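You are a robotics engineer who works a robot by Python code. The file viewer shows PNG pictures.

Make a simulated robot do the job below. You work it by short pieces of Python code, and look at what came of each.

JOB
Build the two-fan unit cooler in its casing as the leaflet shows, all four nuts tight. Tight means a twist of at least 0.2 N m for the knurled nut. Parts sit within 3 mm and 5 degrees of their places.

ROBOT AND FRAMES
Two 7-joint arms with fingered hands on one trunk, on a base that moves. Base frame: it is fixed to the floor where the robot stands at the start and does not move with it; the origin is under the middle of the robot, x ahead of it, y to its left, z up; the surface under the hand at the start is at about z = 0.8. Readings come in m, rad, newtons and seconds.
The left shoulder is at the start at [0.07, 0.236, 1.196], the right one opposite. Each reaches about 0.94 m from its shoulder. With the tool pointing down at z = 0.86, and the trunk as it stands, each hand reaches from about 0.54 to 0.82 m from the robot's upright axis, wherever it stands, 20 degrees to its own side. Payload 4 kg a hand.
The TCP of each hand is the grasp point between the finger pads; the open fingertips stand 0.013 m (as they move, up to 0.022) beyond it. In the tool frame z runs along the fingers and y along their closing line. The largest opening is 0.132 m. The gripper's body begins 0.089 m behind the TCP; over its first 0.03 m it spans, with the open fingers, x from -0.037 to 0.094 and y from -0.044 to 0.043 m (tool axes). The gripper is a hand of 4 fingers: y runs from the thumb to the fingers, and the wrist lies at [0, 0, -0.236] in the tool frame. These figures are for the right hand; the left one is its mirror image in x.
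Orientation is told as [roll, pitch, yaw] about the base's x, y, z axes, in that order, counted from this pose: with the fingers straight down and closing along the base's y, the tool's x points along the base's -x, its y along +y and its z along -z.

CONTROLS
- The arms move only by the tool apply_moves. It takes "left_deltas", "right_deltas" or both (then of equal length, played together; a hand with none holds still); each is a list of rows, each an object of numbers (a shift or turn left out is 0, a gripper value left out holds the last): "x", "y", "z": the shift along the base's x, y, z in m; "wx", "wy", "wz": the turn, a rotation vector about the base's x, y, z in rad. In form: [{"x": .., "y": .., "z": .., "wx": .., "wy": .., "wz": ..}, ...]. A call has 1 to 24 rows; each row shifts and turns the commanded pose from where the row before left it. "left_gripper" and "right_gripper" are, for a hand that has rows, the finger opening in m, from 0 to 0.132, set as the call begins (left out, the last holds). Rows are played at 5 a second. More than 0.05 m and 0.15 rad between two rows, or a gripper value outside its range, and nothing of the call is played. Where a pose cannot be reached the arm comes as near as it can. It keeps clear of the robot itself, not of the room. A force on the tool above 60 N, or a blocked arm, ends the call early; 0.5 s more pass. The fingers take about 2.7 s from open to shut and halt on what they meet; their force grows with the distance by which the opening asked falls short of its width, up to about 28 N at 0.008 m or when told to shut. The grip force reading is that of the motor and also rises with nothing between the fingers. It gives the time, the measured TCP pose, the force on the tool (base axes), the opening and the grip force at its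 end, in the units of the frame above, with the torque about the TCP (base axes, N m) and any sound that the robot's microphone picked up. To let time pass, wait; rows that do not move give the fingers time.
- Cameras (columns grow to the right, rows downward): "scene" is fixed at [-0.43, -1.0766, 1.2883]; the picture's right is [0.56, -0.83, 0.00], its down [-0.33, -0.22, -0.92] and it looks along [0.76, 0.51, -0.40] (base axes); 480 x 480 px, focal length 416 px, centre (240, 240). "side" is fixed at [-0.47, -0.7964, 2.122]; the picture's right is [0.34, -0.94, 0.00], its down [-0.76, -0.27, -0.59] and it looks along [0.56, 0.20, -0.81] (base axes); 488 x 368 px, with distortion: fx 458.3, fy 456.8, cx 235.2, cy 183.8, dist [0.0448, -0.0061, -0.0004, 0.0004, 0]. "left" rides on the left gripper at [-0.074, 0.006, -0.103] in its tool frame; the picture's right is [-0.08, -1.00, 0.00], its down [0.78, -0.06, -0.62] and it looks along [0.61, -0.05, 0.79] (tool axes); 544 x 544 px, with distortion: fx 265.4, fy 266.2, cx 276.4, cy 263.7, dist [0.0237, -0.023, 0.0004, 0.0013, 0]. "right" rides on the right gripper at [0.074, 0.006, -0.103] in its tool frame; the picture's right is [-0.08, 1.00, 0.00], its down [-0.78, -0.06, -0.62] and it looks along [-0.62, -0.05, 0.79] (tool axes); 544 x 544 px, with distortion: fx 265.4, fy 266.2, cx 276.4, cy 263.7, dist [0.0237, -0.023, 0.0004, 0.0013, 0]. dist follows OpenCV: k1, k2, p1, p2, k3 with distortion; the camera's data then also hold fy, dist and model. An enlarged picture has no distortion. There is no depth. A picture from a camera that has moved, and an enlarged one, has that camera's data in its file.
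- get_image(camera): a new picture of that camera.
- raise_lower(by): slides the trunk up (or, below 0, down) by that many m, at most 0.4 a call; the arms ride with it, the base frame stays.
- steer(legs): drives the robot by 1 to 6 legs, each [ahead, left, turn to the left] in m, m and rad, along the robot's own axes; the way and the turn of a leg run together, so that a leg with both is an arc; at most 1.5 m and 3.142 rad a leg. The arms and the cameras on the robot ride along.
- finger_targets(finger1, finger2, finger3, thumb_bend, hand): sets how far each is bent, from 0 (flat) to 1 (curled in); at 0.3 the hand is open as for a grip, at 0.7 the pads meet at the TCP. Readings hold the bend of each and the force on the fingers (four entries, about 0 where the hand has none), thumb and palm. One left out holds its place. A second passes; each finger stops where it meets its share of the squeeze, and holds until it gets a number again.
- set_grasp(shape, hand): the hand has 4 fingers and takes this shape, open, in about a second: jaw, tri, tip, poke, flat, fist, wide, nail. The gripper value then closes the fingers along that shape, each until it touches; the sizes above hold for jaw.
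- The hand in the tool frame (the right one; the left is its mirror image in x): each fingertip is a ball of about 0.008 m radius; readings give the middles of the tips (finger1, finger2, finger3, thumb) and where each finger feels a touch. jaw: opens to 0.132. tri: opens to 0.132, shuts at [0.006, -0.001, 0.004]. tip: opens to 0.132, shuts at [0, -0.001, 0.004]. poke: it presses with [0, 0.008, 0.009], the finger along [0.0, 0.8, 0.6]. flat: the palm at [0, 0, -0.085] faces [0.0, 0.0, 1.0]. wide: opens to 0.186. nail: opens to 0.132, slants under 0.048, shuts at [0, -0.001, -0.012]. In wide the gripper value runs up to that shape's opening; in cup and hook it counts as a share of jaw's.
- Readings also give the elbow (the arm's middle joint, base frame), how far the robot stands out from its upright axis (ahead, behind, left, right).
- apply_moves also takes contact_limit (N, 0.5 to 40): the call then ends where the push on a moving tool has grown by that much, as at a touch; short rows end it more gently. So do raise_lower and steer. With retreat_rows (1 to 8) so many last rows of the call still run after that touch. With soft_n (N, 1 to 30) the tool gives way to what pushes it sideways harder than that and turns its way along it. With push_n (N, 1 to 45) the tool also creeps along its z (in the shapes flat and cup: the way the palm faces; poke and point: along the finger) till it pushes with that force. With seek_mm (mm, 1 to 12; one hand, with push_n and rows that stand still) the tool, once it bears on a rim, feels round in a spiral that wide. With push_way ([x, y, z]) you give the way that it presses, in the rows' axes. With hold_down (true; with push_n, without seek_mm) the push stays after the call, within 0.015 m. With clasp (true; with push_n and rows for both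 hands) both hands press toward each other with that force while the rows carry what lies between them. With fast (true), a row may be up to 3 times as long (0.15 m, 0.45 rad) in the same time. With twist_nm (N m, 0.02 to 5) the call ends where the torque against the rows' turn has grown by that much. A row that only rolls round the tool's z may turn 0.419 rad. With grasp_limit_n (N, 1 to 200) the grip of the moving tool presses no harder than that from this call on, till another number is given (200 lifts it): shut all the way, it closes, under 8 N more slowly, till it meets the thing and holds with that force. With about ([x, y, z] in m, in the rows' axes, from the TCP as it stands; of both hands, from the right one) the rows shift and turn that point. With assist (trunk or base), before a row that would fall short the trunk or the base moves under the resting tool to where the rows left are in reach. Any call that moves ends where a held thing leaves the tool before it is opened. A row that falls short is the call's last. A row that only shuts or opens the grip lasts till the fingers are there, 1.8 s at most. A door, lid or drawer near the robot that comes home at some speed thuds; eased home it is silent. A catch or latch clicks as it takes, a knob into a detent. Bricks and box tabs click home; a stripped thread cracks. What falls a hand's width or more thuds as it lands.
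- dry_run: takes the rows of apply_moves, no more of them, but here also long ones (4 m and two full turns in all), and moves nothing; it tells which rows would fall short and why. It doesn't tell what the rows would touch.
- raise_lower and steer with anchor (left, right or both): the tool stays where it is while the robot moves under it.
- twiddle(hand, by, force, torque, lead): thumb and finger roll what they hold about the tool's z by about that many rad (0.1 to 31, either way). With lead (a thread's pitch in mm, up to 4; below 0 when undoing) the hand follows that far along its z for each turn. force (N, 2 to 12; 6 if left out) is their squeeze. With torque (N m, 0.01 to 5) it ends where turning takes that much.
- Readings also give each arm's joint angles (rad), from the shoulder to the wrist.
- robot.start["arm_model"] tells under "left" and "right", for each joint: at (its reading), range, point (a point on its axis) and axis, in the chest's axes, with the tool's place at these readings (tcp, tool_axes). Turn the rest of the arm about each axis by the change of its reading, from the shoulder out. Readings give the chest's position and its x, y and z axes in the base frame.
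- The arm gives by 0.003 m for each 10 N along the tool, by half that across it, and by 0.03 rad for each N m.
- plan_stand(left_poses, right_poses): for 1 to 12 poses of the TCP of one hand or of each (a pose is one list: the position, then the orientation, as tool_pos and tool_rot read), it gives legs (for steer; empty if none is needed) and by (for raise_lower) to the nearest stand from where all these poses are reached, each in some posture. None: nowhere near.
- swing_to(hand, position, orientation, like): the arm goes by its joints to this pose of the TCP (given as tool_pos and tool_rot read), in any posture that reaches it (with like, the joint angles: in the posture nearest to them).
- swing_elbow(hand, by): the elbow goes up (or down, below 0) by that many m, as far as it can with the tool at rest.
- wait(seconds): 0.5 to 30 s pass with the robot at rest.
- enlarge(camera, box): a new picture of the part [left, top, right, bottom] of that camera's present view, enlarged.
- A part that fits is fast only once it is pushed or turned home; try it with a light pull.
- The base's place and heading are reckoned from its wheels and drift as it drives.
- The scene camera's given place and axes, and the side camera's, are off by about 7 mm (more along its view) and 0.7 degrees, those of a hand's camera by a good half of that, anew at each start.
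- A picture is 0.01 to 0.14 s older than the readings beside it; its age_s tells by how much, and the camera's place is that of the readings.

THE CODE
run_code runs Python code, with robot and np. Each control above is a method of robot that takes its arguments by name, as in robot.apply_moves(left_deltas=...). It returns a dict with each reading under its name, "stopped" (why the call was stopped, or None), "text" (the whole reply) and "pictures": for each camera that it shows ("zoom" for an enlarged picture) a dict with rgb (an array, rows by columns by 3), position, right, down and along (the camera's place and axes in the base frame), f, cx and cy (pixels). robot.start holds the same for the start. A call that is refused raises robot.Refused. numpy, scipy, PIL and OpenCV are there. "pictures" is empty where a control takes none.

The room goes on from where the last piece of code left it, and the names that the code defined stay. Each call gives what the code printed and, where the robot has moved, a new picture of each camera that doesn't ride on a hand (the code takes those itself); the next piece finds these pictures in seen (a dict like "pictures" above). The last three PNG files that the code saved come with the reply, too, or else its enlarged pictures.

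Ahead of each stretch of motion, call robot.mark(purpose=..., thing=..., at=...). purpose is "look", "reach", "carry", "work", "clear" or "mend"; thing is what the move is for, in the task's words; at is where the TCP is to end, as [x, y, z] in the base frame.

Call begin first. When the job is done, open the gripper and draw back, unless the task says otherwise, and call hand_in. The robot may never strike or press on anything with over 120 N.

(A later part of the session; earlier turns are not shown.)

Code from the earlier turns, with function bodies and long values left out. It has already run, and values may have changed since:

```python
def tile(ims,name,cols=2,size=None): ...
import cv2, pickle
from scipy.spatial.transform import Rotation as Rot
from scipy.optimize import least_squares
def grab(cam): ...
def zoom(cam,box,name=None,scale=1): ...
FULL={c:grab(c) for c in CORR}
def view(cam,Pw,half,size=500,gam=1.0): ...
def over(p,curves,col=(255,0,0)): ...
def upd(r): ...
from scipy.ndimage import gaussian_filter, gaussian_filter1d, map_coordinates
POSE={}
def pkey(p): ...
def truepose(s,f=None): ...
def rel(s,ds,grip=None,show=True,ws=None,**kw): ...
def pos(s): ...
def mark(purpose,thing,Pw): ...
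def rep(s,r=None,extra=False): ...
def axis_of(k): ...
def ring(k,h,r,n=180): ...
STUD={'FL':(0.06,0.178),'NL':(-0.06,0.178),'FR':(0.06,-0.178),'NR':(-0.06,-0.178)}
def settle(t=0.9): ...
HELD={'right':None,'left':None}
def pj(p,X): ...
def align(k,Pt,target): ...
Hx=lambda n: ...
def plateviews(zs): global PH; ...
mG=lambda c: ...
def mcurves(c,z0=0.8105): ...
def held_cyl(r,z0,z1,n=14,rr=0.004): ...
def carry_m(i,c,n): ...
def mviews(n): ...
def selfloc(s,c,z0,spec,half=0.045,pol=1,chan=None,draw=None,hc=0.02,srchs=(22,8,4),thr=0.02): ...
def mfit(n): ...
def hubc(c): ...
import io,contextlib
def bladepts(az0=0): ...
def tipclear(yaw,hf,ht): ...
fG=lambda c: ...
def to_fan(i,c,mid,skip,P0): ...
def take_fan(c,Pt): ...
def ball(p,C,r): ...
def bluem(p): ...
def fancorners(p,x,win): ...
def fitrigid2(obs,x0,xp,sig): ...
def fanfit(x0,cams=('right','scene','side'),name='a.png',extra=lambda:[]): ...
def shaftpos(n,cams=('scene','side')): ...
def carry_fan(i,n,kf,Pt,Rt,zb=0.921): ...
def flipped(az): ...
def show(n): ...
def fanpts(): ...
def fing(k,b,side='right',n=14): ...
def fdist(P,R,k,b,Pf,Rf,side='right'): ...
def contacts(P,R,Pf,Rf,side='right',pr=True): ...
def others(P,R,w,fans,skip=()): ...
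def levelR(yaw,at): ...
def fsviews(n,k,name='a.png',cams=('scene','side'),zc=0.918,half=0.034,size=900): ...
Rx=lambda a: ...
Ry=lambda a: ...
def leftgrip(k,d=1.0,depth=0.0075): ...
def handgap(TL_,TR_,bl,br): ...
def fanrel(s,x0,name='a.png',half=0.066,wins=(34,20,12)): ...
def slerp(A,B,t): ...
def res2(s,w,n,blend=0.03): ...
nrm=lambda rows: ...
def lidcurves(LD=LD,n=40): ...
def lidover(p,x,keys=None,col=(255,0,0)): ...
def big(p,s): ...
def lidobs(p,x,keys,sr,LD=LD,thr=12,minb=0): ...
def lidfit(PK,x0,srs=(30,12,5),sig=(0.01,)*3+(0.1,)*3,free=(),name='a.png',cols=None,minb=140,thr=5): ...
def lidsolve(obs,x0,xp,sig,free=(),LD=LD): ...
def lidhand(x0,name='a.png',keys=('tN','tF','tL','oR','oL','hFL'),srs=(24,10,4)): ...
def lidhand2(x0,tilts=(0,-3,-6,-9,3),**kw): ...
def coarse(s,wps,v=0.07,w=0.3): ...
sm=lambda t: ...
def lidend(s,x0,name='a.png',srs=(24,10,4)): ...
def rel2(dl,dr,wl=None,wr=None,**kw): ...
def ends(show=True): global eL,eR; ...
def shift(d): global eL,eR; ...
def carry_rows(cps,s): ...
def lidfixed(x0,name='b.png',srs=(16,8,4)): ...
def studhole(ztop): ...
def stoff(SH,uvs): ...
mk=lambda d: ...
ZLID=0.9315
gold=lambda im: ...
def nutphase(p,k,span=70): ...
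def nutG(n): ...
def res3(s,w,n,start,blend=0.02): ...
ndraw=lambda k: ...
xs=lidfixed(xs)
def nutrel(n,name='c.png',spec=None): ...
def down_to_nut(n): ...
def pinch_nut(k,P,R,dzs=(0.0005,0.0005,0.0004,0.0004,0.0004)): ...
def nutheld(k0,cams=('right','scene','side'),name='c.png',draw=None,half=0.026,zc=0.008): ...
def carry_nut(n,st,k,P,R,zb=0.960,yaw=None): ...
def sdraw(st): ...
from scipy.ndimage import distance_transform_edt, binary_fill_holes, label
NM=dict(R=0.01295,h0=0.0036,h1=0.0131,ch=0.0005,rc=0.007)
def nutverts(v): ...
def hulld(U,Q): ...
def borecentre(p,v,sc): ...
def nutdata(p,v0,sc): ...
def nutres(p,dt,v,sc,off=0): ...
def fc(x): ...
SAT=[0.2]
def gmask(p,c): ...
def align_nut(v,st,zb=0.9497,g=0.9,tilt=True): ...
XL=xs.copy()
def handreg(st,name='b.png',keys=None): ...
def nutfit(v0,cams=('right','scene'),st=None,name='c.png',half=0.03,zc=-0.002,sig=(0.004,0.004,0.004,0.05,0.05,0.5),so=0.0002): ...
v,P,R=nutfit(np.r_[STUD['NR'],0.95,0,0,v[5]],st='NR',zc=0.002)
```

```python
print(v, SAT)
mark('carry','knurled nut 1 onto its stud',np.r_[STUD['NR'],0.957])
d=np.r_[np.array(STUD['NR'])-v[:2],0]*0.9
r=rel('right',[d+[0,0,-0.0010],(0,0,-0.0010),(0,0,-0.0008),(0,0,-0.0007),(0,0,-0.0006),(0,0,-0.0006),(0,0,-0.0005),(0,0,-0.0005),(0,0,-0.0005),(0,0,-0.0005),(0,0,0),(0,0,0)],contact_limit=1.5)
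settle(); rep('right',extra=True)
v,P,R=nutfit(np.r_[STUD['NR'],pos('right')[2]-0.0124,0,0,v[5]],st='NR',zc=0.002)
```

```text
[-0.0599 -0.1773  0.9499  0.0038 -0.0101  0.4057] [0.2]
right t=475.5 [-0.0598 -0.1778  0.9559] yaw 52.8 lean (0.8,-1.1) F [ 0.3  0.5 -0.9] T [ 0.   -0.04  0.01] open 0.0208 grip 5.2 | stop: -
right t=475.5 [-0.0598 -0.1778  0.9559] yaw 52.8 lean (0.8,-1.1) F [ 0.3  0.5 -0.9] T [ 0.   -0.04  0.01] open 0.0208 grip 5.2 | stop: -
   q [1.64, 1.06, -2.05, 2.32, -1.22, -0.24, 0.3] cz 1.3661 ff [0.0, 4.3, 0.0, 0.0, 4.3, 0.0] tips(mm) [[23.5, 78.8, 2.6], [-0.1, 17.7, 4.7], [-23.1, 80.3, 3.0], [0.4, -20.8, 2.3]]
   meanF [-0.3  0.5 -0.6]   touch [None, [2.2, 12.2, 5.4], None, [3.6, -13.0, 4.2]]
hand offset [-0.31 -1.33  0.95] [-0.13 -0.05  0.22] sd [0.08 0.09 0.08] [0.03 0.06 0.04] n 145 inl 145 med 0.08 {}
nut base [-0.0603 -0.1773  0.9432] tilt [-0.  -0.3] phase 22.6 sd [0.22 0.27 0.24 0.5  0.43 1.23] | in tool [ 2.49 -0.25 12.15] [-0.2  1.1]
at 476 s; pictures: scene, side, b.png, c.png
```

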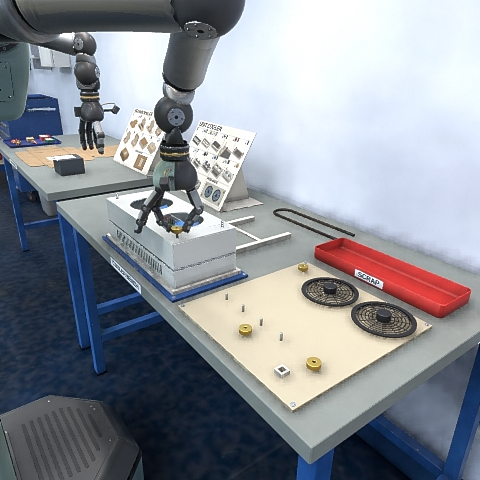

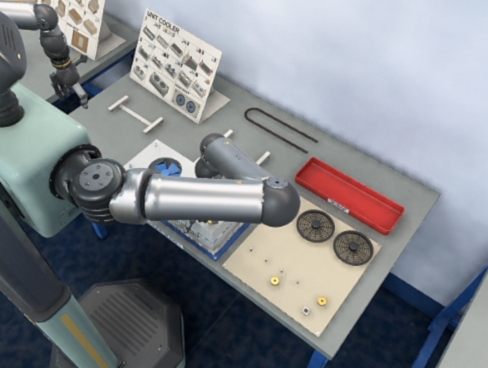

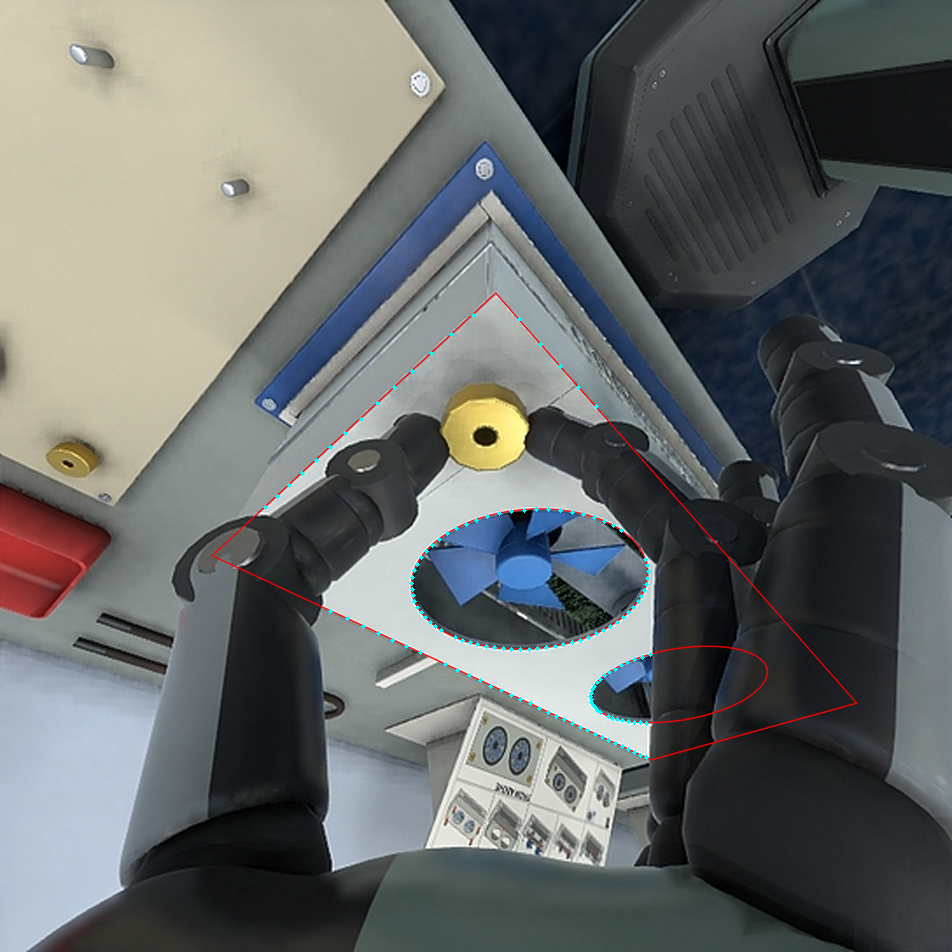

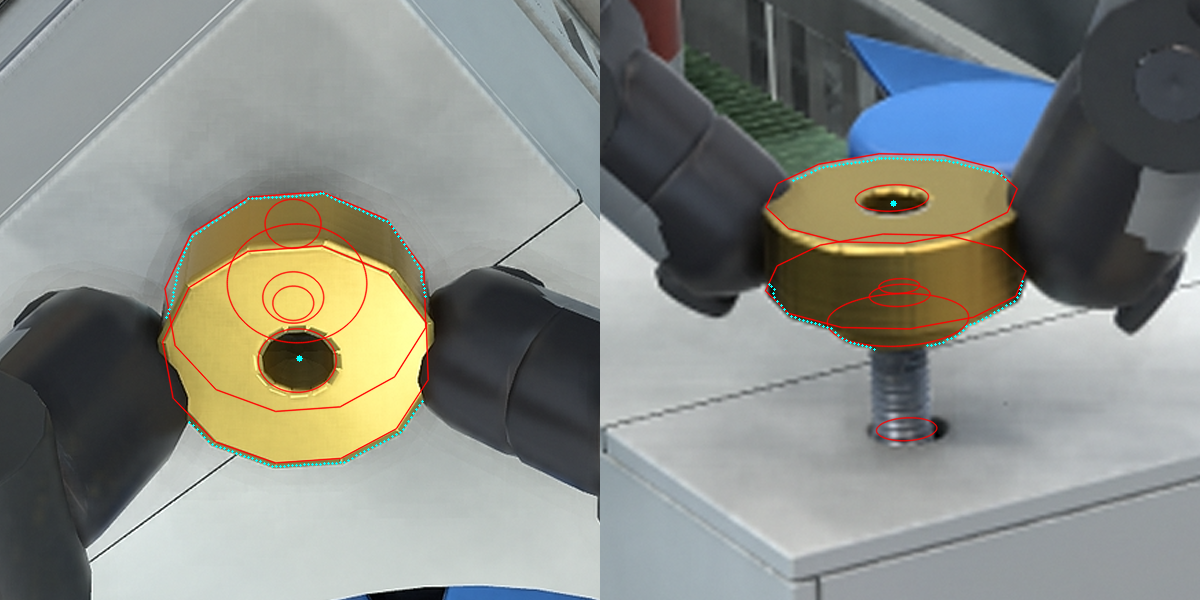

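```python
r=rel('right',[(0,-0.0001,-0.0007)]*2+[(0,0,-0.0006)]*10+[(0,0,0),(0,0,0)],contact_limit=1.5)
settle(); rep('right',extra=True)
v,P,R=nutfit(np.r_[STUD['NR'],pos('right')[2]-0.0126,0,0,v[5]],st='NR',zc=0.002)
```

```text
right t=478.7 [-0.0568 -0.1753  0.9471] yaw 52.8 lean (0.7,-1.2) F [ 2.8  1.1 -0.4] T [-0.    0.03 -0.01] open 0.0198 grip 6.9 | stop: stopped in row 13 (right hand): the force on the tool changed by as much as was asked; the commanded pose now 
right t=478.7 [-0.0568 -0.1753  0.9471] yaw 52.8 lean (0.7,-1.2) F [ 2.8  1.1 -0.4] T [-0.    0.03 -0.01] open 0.0198 grip 6.9 | stop: stopped in row 13 (right hand): the force on the tool changed by as much as was asked; the commanded pose now 
   q [1.62, 1.05, -2.05, 2.31, -1.2, -0.26, 0.29] cz 1.3659 ff [0.1, 5.5, 0.1, 0.1, 6.5, 0.1] tips(mm) [[23.1, 79.3, 4.0], [-0.6, 17.5, 5.2], [-23.1, 79.1, 2.7], [-0.2, -19.0, 2.9]]
   touch [None, [2.0, 11.6, 5.5], None, [3.0, -11.6, 2.7]]
hand offset [ 0.91 -1.01  0.04] [ 0.03 -0.09  0.07] sd [0.08 0.1  0.08] [0.03 0.06 0.04] n 138 inl 138 med 0.05 {}
nut base [-0.0604 -0.177   0.9349] tilt [0.1 0.6] phase 21.5 sd [0.29 0.4  0.34 0.5  0.52 1.68] | in tool [ 3.71 -0.19 12.69] [-1.2  1.6]
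at 479 s; pictures: scene, side, b.png, c.png
```

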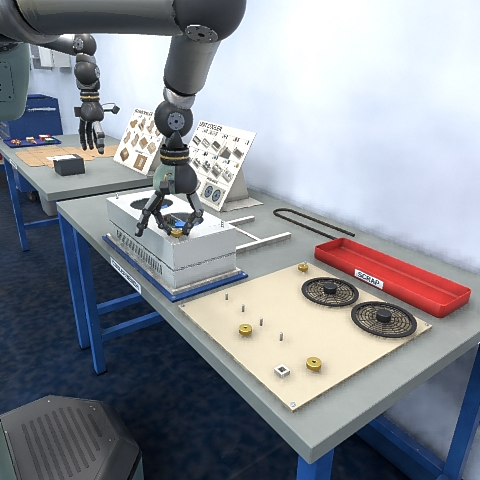

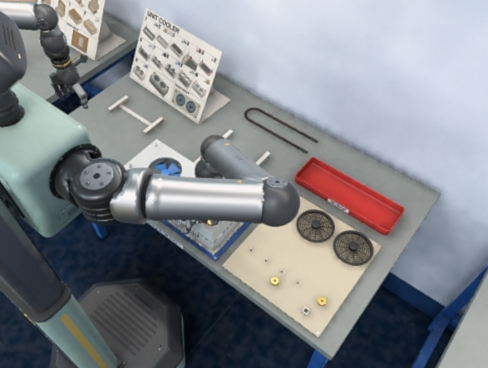

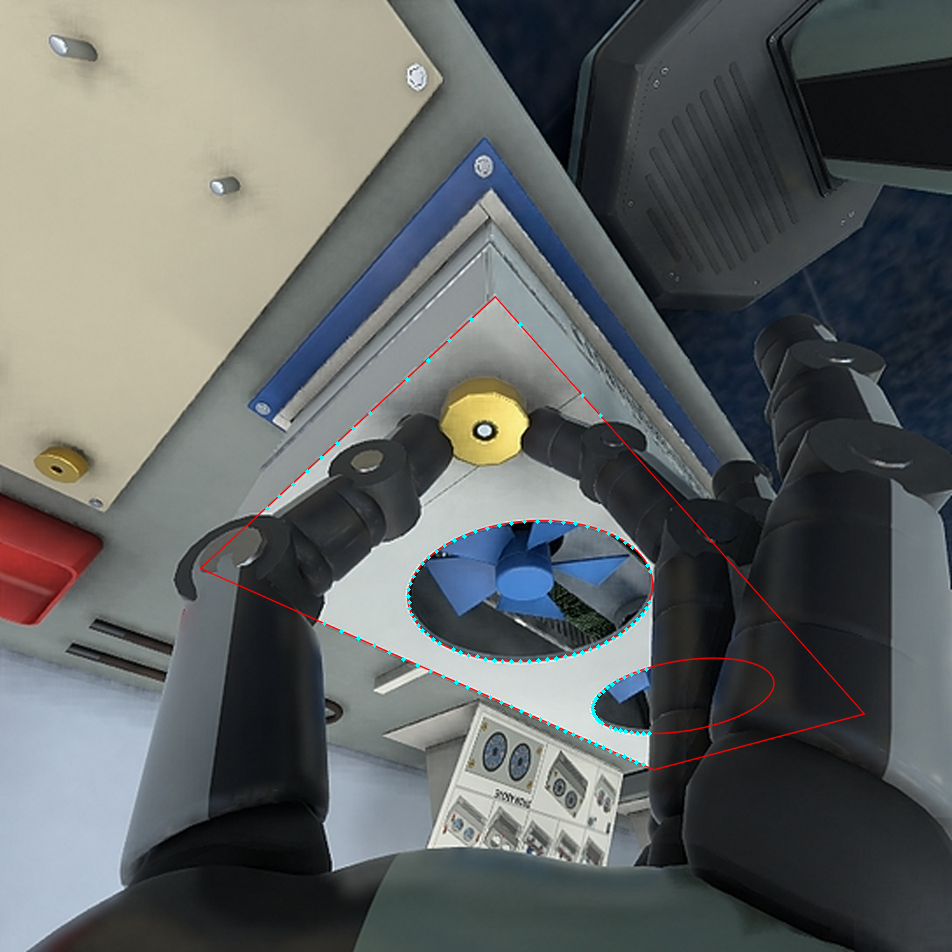

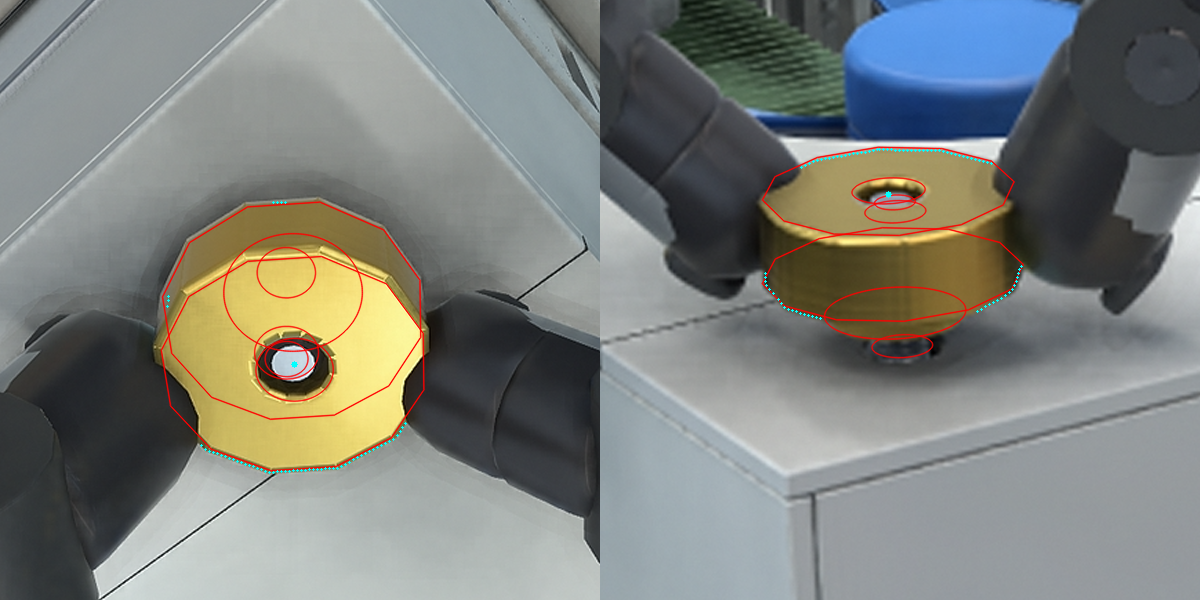

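```python
print(r['text'][:2500])
p=view('scene',np.r_[STUD['NR'],0.938],0.022,800)
tile([p['rgb'] if isinstance(p,dict) else p],'a.png',1)
```

```text
time: 478.7
left_tool_pos: [0.4642, 0.1209, 1.0202]
left_tool_rot: [0.0, 0.008, -0.341]
left_ft_force: [0.2, 0.0, 0.2]
left_torque: [-0.03, -0.04, 0.02]
left_opening: 0.0783
left_gripper_force: 0.0
left_shape: jaw
left_bend: [0.46, 0.46, 0.46, 0.47]
left_finger forces: [0.0, 0.0, 0.0, 0.0, 0.1, 0.0]
left_fingertips: [[-0.023, 0.0464, 0.0062], [0.0006, 0.0472, 0.0061], [0.024, 0.0466, 0.0068], [-0.0002, -0.0486, 0.0043]]
left_joint angles: [1.974, 1.29, -2.152, 2.11, -1.354, 0.0, -2.365]
left_elbow: [0.3135, 0.3525, 1.3978]
right_tool_pos: [0.1989, -0.4814, 0.9471]
right_tool_rot: [0.023, -0.009, 0.581]
right_ft_force: [3.0, 0.1, -0.4]
right_torque: [0.01, 0.03, -0.01]
right_opening: 0.0198
right_gripper_force: 6.9
right_shape: tip
right_bend: [0.25, 0.65, 0.26, 0.64]
right_finger forces: [0.1, 5.5, 0.1, 0.1, 6.5, 0.1]
right_fingertips: [[0.0231, 0.0793, 0.004], [-0.0006, 0.0175, 0.0052], [-0.0231, 0.0791, 0.0027], [-0.0002, -0.019, 0.0029]]
right_touch: [-, [0.002, 0.0116, 0.0055], -, [0.003, -0.0116, 0.0027]]
right_joint angles: [1.62, 1.054, -2.049, 2.309, -1.204, -0.255, 0.288]
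right_elbow: [0.0392, -0.7008, 1.3609]
right joints allow a turn about the tool's z of: [2.618, -3.316]
trunk travel left (down, up): [-0.845, 0.095]
robot x, y, heading: [-0.0475, -0.1208, -0.33]
stands out: [0.506, 0.288, 0.64, 0.598]
chest position: [-0.0419, -0.1186, 1.3659]
chest axes: [[0.9466, -0.3223, -0.0031], [0.3223, 0.9466, -0.0005], [0.0031, -0.0006, 1.0]]
stopped in row 13 (right hand): the force on the tool changed by as much as was asked; the commanded pose now lies on the row's line, as far along as the tool got
at 479 s; pictures: a.png
```

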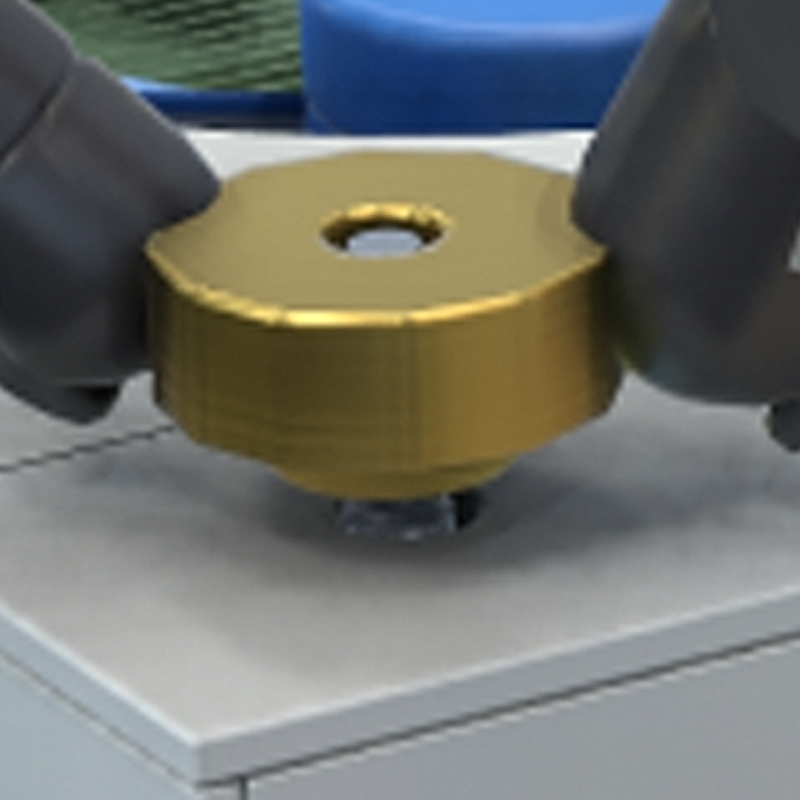

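```python
mark('work','knurled nut 1',np.r_[STUD['NR'],0.9463])
HELD['right']=None
d=R@np.array([0.0036,0,0]); d[2]=-0.0007
r=rel('right',[d*0.3,d*0.3,d*0.25,d*0.15],grip=0.029)
settle(); rep('right',extra=True)
v,P,R=nutfit(np.r_[STUD['NR'],0.935,0,0,v[5]],st='NR',zc=0.004)
```

```text
right t=480.0 [-0.0621 -0.1799  0.9481] yaw 52.8 lean (0.8,-1.1) F [-0.4  0.3  0.2] T [-0.01 -0.    0.02] open 0.0302 grip 0.2 | stop: -
right t=480.0 [-0.0621 -0.1799  0.9481] yaw 52.8 lean (0.8,-1.1) F [-0.4  0.3  0.2] T [-0.01 -0.    0.02] open 0.0302 grip 0.2 | stop: -
   q [1.62, 1.07, -2.05, 2.31, -1.21, -0.26, 0.28] cz 1.3649 ff [0.1, 0.0, 0.1, 0.0, 0.0, 0.1] tips(mm) [[22.8, 83.1, 1.3], [0.6, 22.2, 5.2], [-23.0, 83.4, 1.0], [-0.4, -24.3, 3.0]]
hand offset [ 0.43 -0.97  1.1 ] [-0.04 -0.05  0.09] sd [0.09 0.14 0.09] [0.03 0.06 0.04] n 142 inl 139 med 0.07 {}
nut base [-0.0603 -0.1769  0.9348] tilt [0.3 0.5] phase 1.3 sd [0.23 0.32 0.27 0.45 0.46 0.97] | in tool [-1.07  0.01 13.11] [-1.1  1.4]
at 480 s; pictures: scene, side, b.png, c.png
```

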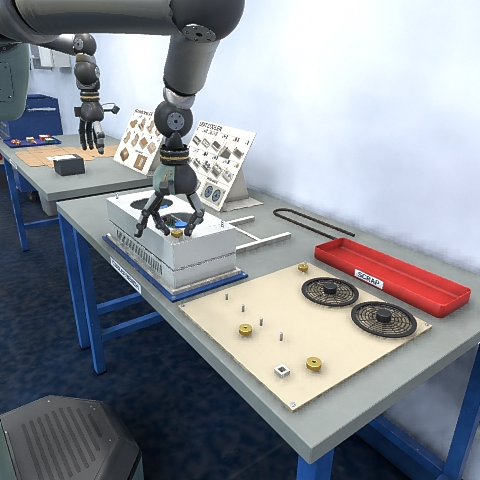

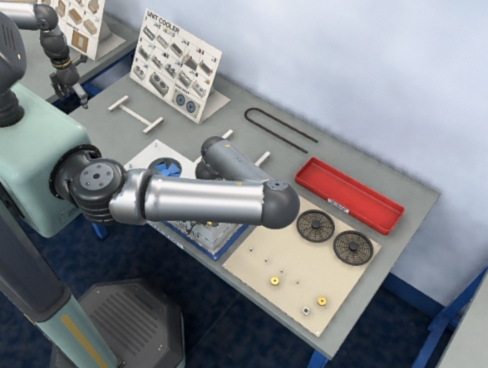

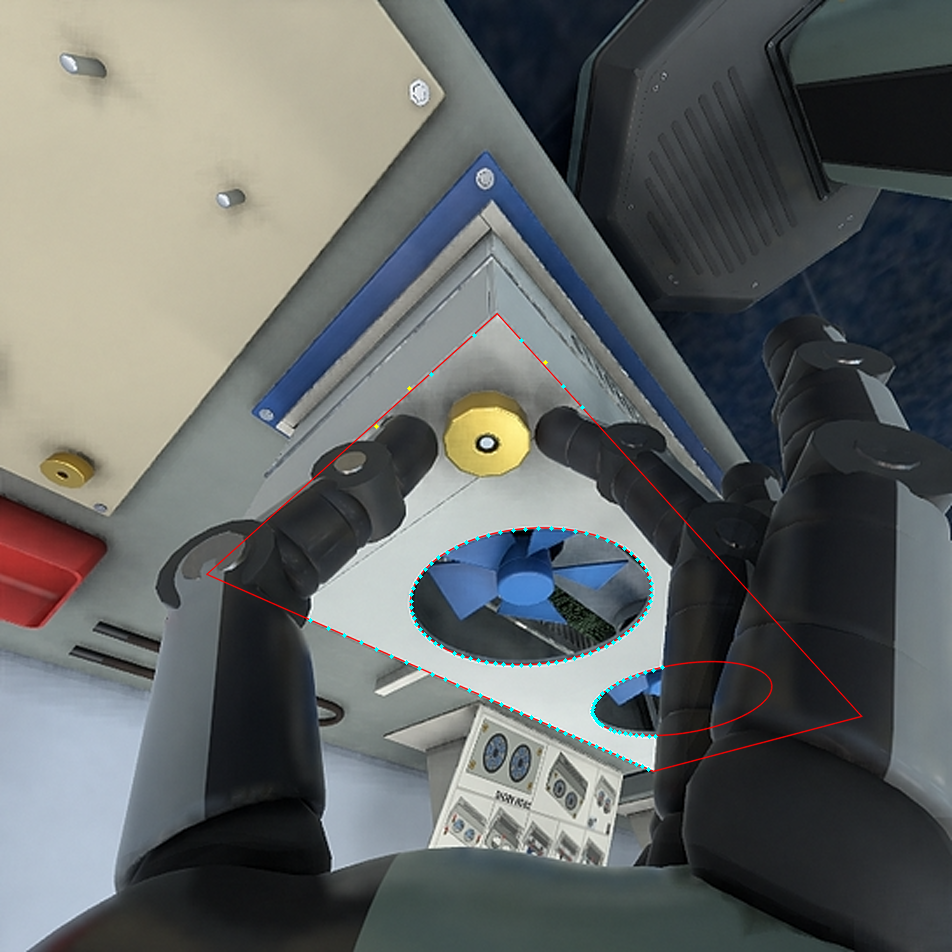

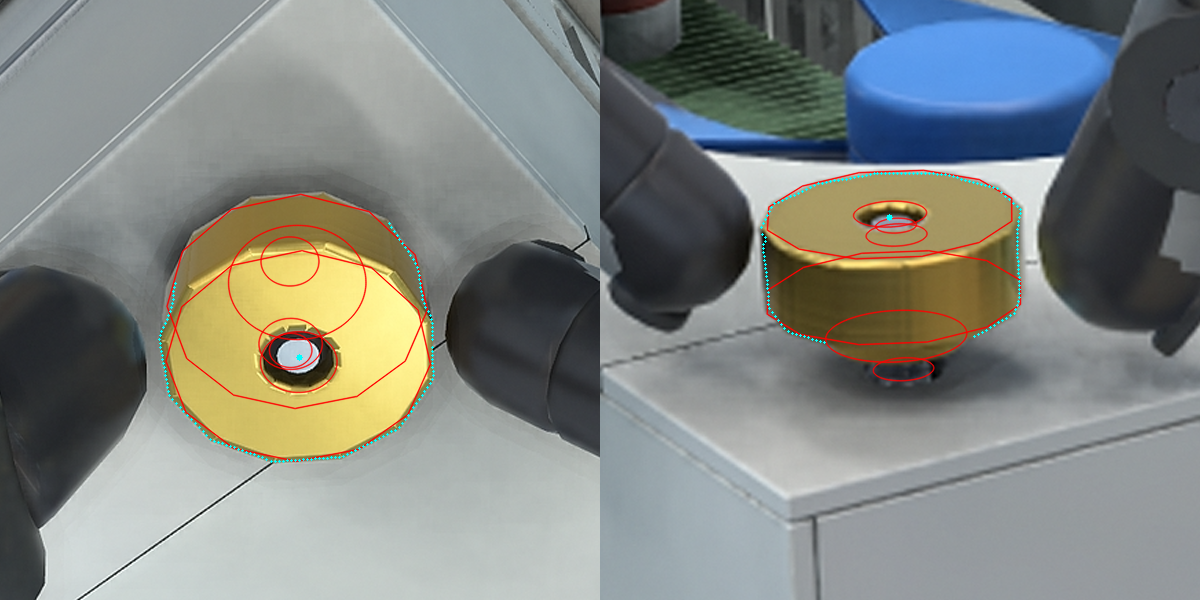

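```python
d=R@np.array([-0.0011,0,0]); d[2]=-0.0012
r=rel('right',[d*0.6,d*0.4])
r=upd(robot.twiddle(hand='right',by=6.28,force=6,lead=0.3,torque=0.26))
print(r['text'][-900:])
settle(); rep('right',extra=True)
v,P,R=nutfit(np.r_[STUD['NR'],0.934,0,0,v[5]],st='NR',zc=0.004)
```

```text
right t=480.8 [-0.06   -0.1779  0.9465] yaw 52.8 lean (0.8,-1.1) F [-0.3 -0.7  0.9] T [0.03 0.   0.  ] open 0.0277 grip 0.1 | stop: -
 [0.3127, 0.3545, 1.397]
right_tool_pos: [0.1941, -0.4839, 0.9464]
right_tool_rot: [0.015, -0.019, 0.582]
right_ft_force: [-0.5, 0.2, 0.3]
right_mean force: [0.15, 0.2, -0.37]
right_torque: [-0.02, 0.03, 0.0]
right_opening: 0.0311
right_gripper_force: 0.2
right_shape: tip
right_bend: [0.02, 0.6, 0.04, 0.6]
right_finger forces: [0.0, 0.0, 0.0, 0.0, 0.0, 0.1]
right_fingertips: [[0.0228, 0.1023, -0.0127], [0.0006, 0.0238, 0.0061], [-0.0236, 0.1008, -0.0097], [-0.0003, -0.0252, 0.0042]]
right_joint angles: [1.145, 1.119, -1.478, 2.302, -1.449, -0.323, 0.239]
right_elbow: [0.0019, -0.7014, 1.2945]
trunk travel left (down, up): [-0.845, 0.095]
robot x, y, heading: [-0.0475, -0.1208, -0.33]
stands out: [0.506, 0.288, 0.64, 0.601]
chest position: [-0.0432, -0.1195, 1.3649]
chest axes: [[0.9466, -0.3224, -0.0026], [0.3224, 0.9466, -0.0003], [0.0026, -0.0006, 1.0]]
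fingers rolled: 6.283
strokes: 6
right t=518.9 [-0.0605 -0.1793  0.9464] yaw 52.9 lean (0.0,-1.4) F [-0.5  0.   0.3] T [-0.03  0.02  0.  ] open 0.0311 grip 0.2 | stop: -
   q [1.14, 1.12, -1.48, 2.3, -1.45, -0.32, 0.24] cz 1.3649 ff [0.0, 0.0, 0.0, 0.0, 0.0, 0.1] tips(mm) [[22.8, 102.3, -12.7], [0.6, 23.8, 6.1], [-23.6, 100.8, -9.7], [-0.3, -25.2, 4.2]]
   meanF [ 0.1  0.2 -0.4]   more: {'fingers rolled': 6.283, 'strokes': 6}
hand offset [ 0.36 -0.53 -0.98] [-0.16 -0.02  0.15] sd [0.1  0.14 0.1 ] [0.03 0.06 0.04] n 138 inl 137 med 0.08 {}
nut base [-0.0602 -0.1768  0.9337] tilt [0.  0.3] phase 3.5 sd [0.24 0.32 0.27 0.48 0.55 1.  ] | in tool [-1.18  0.6  12.97] [-1.1  1.1]
at 519 s; pictures: scene, side, b.png, c.png
```

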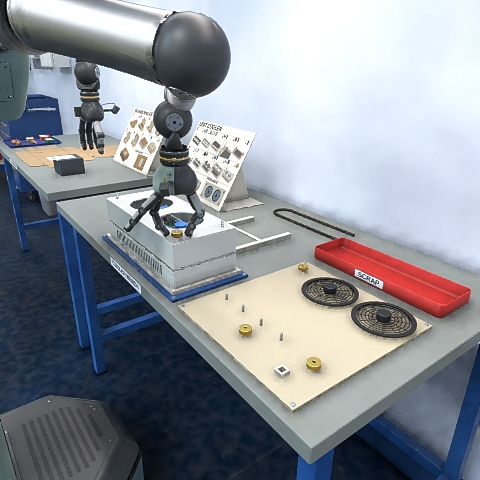

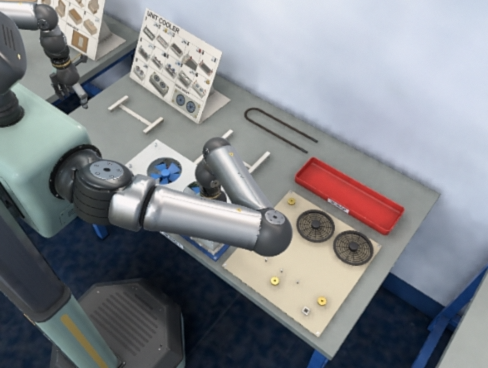

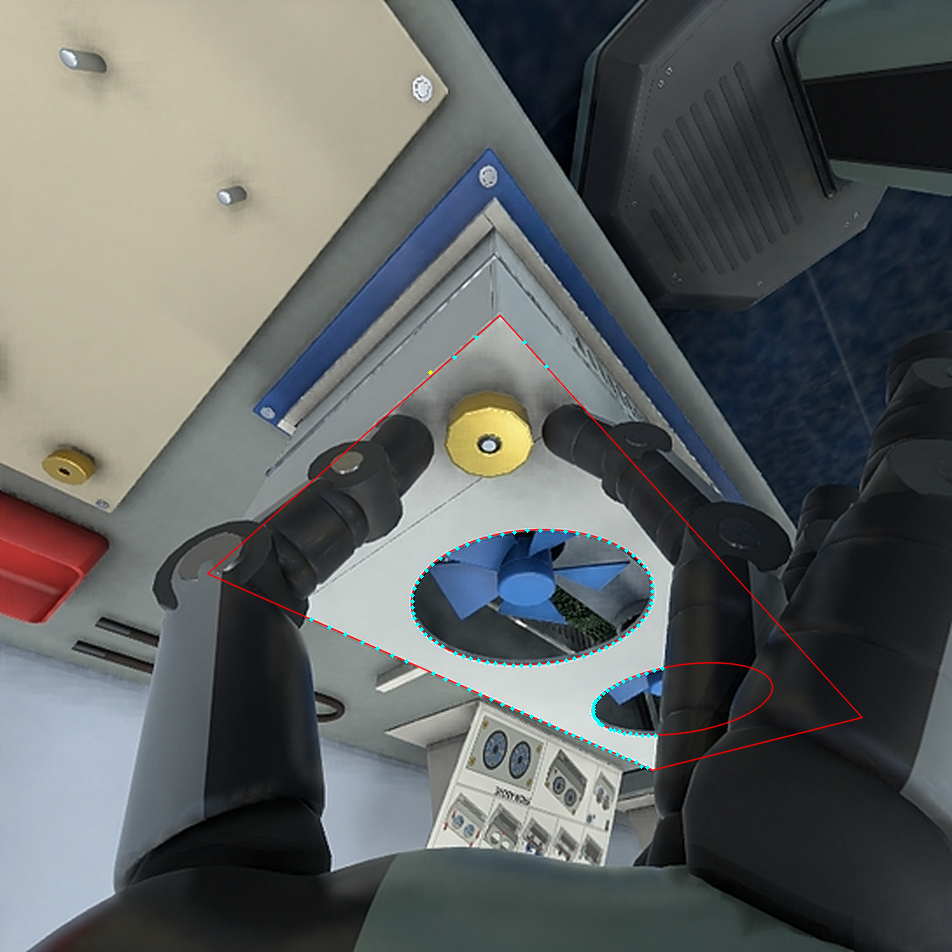

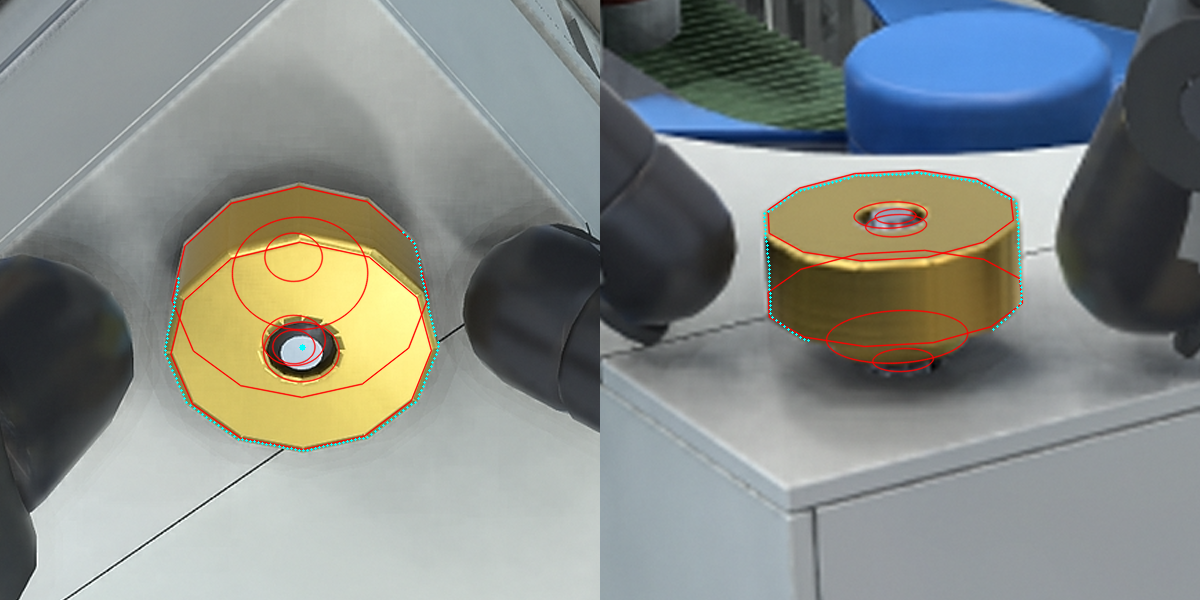

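```python
r=upd(robot.twiddle(hand='right',by=17,force=6,lead=0.4,torque=0.26))
print(r['text'][-500:])
settle(); rep('right',extra=True)
v,P,R=nutfit(np.r_[STUD['NR'],0.932,0,0,v[5]],st='NR',zc=0.004)
```

```text
.0113], [0.0003, 0.0215, 0.0053], [-0.0237, 0.1006, -0.011], [0.0002, -0.0239, 0.0029]]
right_joint angles: [1.082, 1.141, -1.395, 2.309, -1.457, -0.314, 2.883]
right_elbow: [-0.0062, -0.6994, 1.2857]
trunk travel left (down, up): [-0.842, 0.098]
robot x, y, heading: [-0.0475, -0.1209, -0.33]
stands out: [0.506, 0.288, 0.64, 0.607]
chest position: [-0.0427, -0.1185, 1.36]
chest axes: [[0.9466, -0.3224, -0.0026], [0.3224, 0.9466, -0.0003], [0.0025, -0.0006, 1.0]]
fingers rolled: 9.372
strokes: 11
right t=594.1 [-0.0617 -0.1799  0.9425] yaw -100.1 lean (-0.1,-2.5) F [-0.5  0.6  0.6] T [ 0.02  0.02 -0.04] open 0.0297 grip 0.0 | stop: -
   q [1.08, 1.14, -1.4, 2.31, -1.46, -0.31, 2.88] cz 1.36 ff [0.0, 0.0, 0.0, 0.0, 0.1, 0.0] tips(mm) [[22.8, 101.0, -11.3], [0.3, 21.5, 5.3], [-23.7, 100.6, -11.0], [0.2, -23.9, 2.9]]
   meanF [-0.1  0.1  0.2]   more: {'fingers rolled': 9.372, 'strokes': 11}
hand offset [-0.41 -1.88  0.54] [ 0.05 -0.14  0.04] sd [0.26 0.12 0.52] [0.2  0.19 0.15] n 36 inl 36 med 0.06 {}
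nut base [-0.0608 -0.1782  0.9327] tilt [0.6 1.2] phase 13.5 sd [0.18 0.23 0.19 0.58 0.76 1.25] | in tool [-1.04 -0.72 10.92] [3.8 0. ]
at 594 s; pictures: scene, side, b.png, c.png
```

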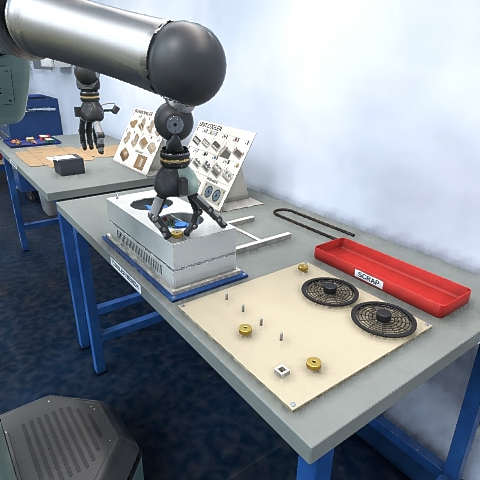

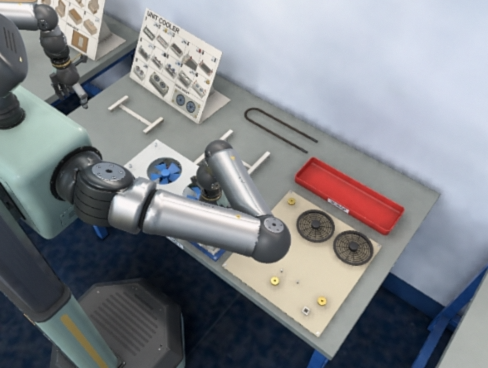

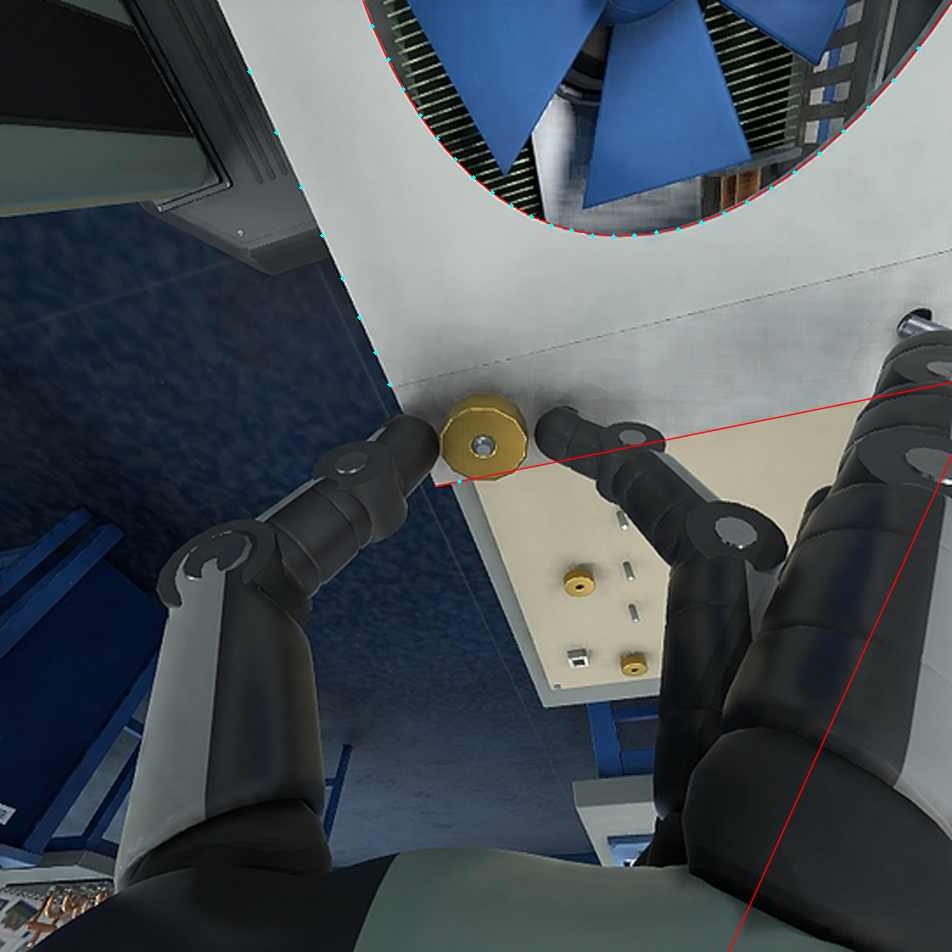

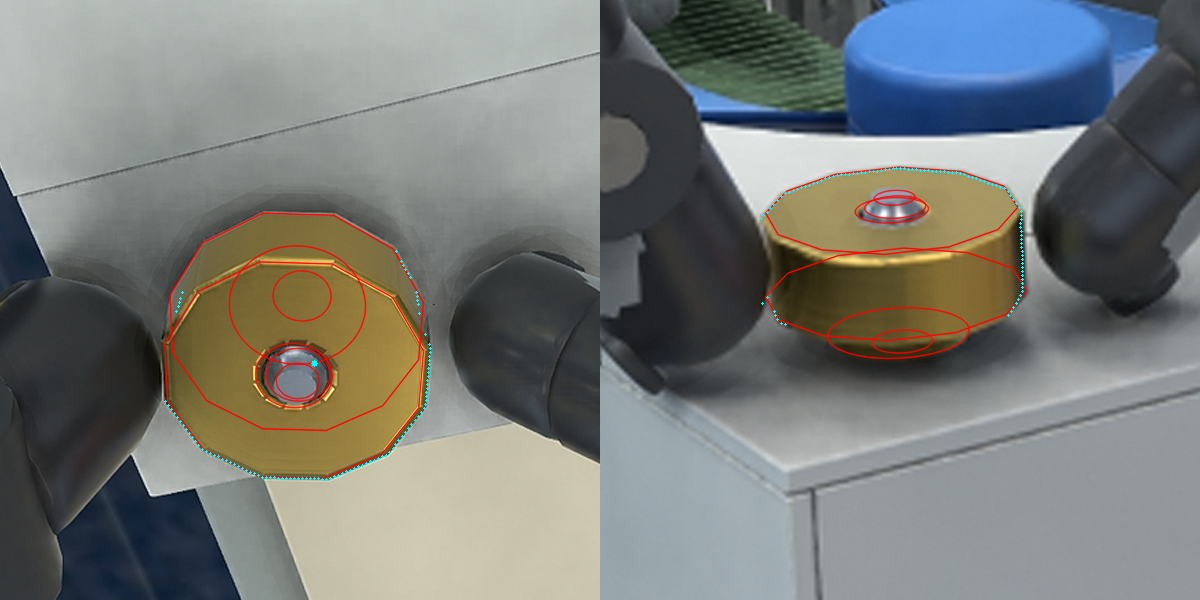

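```python
print(r['text'][:700]); print({k:r[k] for k in r if k not in robot.start and k!='text'}, r['stopped'])
p=view('scene',np.r_[STUD['NR'],0.938],0.022,800)
tile([p['rgb'] if isinstance(p,dict) else p],'a.png',1)
print(NM)
```

```text
time: 594.1
left_tool_pos: [0.464, 0.1207, 1.0203]
left_tool_rot: [0.0, 0.008, -0.341]
left_ft_force: [-1.2, -0.4, -0.2]
left_mean force: [0.05, -0.09, -0.01]
left_torque: [-0.01, -0.01, 0.02]
left_opening: 0.0783
left_gripper_force: 0.1
left_shape: jaw
left_bend: [0.46, 0.46, 0.46, 0.47]
left_finger forces: [0.1, 0.0, 0.0, 0.0, 0.1, 0.0]
left_fingertips: [[-0.023, 0.0464, 0.0062], [0.0006, 0.0472, 0.0061], [0.024, 0.0466, 0.0068], [-0.0002, -0.0486, 0.0043]]
left_joint angles: [1.988, 1.292, -2.145, 2.114, -1.368, 0.01, -2.363]
left_elbow: [0.3125, 0.355, 1.3938]
right_tool_pos: [0.1928, -0.4841, 0.9425]
right_tool_rot: [-0.006, 0.043, -2.089]
right_ft_force: [-0.3, 0.7, 0.6]
right_mean for
{'left_mean force': [0.05, -0.09, -0.01], 'right_mean force': [-0.02, 0.15, 0.19], 'fingers rolled': 9.372, 'strokes': 11} None
{'R': np.float64(0.012945069127809142), 'h0': np.float64(0.0036987916127248018), 'h1': 0.0131, 'ch': 0.0005, 'rc': 0.007, 'er': {}}
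at 594 s; pictures: a.png
```

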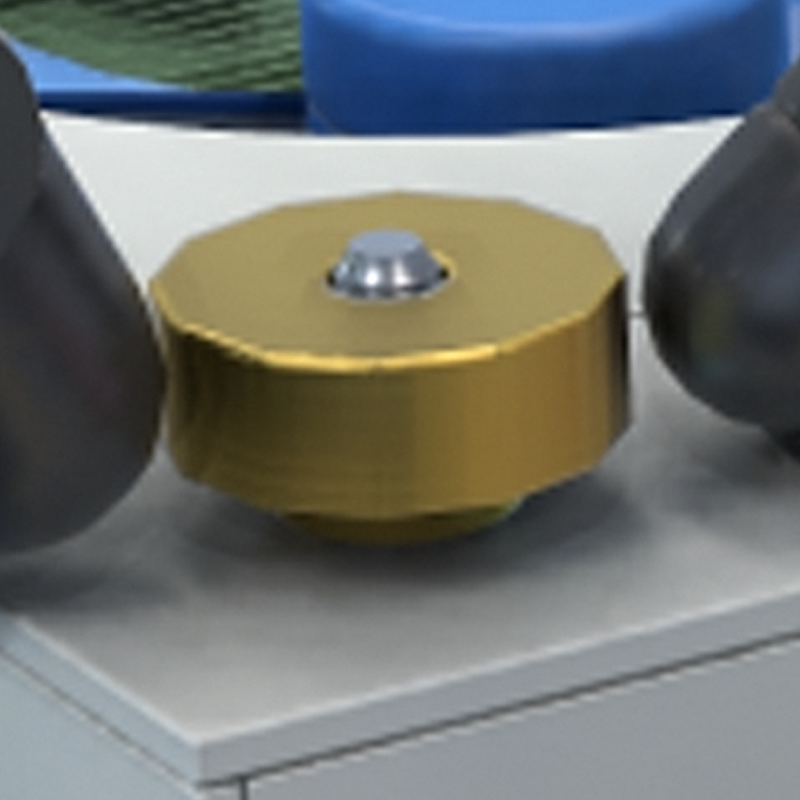

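```python
mark('work','knurled nut 1',np.r_[STUD['NR'],0.944])
ang=np.radians(143.6); n=19
wt=np.r_[0.5,0.85,np.ones(n-4),0.8,0.45]; wt/=wt.sum(); print(wt.max()*ang)
dz=np.zeros(n); dz[:3]=[0.0007,0.0005,0.0003]
r=rel('right',[(0,0,z) for z in dz],ws=[(0,0,ang*w) for w in wt],grip=0.035)
settle(); rep('right',extra=True)
v,P,R=nutfit(np.r_[STUD['NR'],0.932,0,0,v[5]],st='NR',zc=0.004)
```

```text
0.14240300033317368
right t=598.2 [-0.0603 -0.1795  0.9455] yaw 43.4 lean (1.6,1.9) F [-0.4 -0.   0.2] T [ 0.   -0.04 -0.01] open 0.0364 grip 0.1 | stop: -
right t=598.2 [-0.0603 -0.1795  0.9455] yaw 43.4 lean (1.6,1.9) F [-0.4 -0.   0.2] T [ 0.   -0.04 -0.01] open 0.0364 grip 0.1 | stop: -
   q [1.57, 1.01, -1.98, 2.3, -1.3, -0.26, 0.51] cz 1.3619 ff [0.0, 0.1, 0.0, 0.0, 0.1, 0.0] tips(mm) [[23.1, 101.7, -11.9], [0.2, 26.2, 4.8], [-23.1, 102.1, -11.2], [0.0, -26.7, 3.0]]
hand offset [ 0.21 -1.79 -0.51] [-0.1  -0.03  0.18] sd [0.21 0.16 0.17] [0.06 0.08 0.08] n 85 inl 81 med 0.06 {}
nut base [-0.0604 -0.1775  0.9326] tilt [0.4 0.9] phase 13.8 sd [0.24 0.31 0.28 0.54 0.67 1.21] | in tool [-1.    0.76 12.71] [1.6 0.1]
at 598 s; pictures: scene, side, b.png, c.png
```

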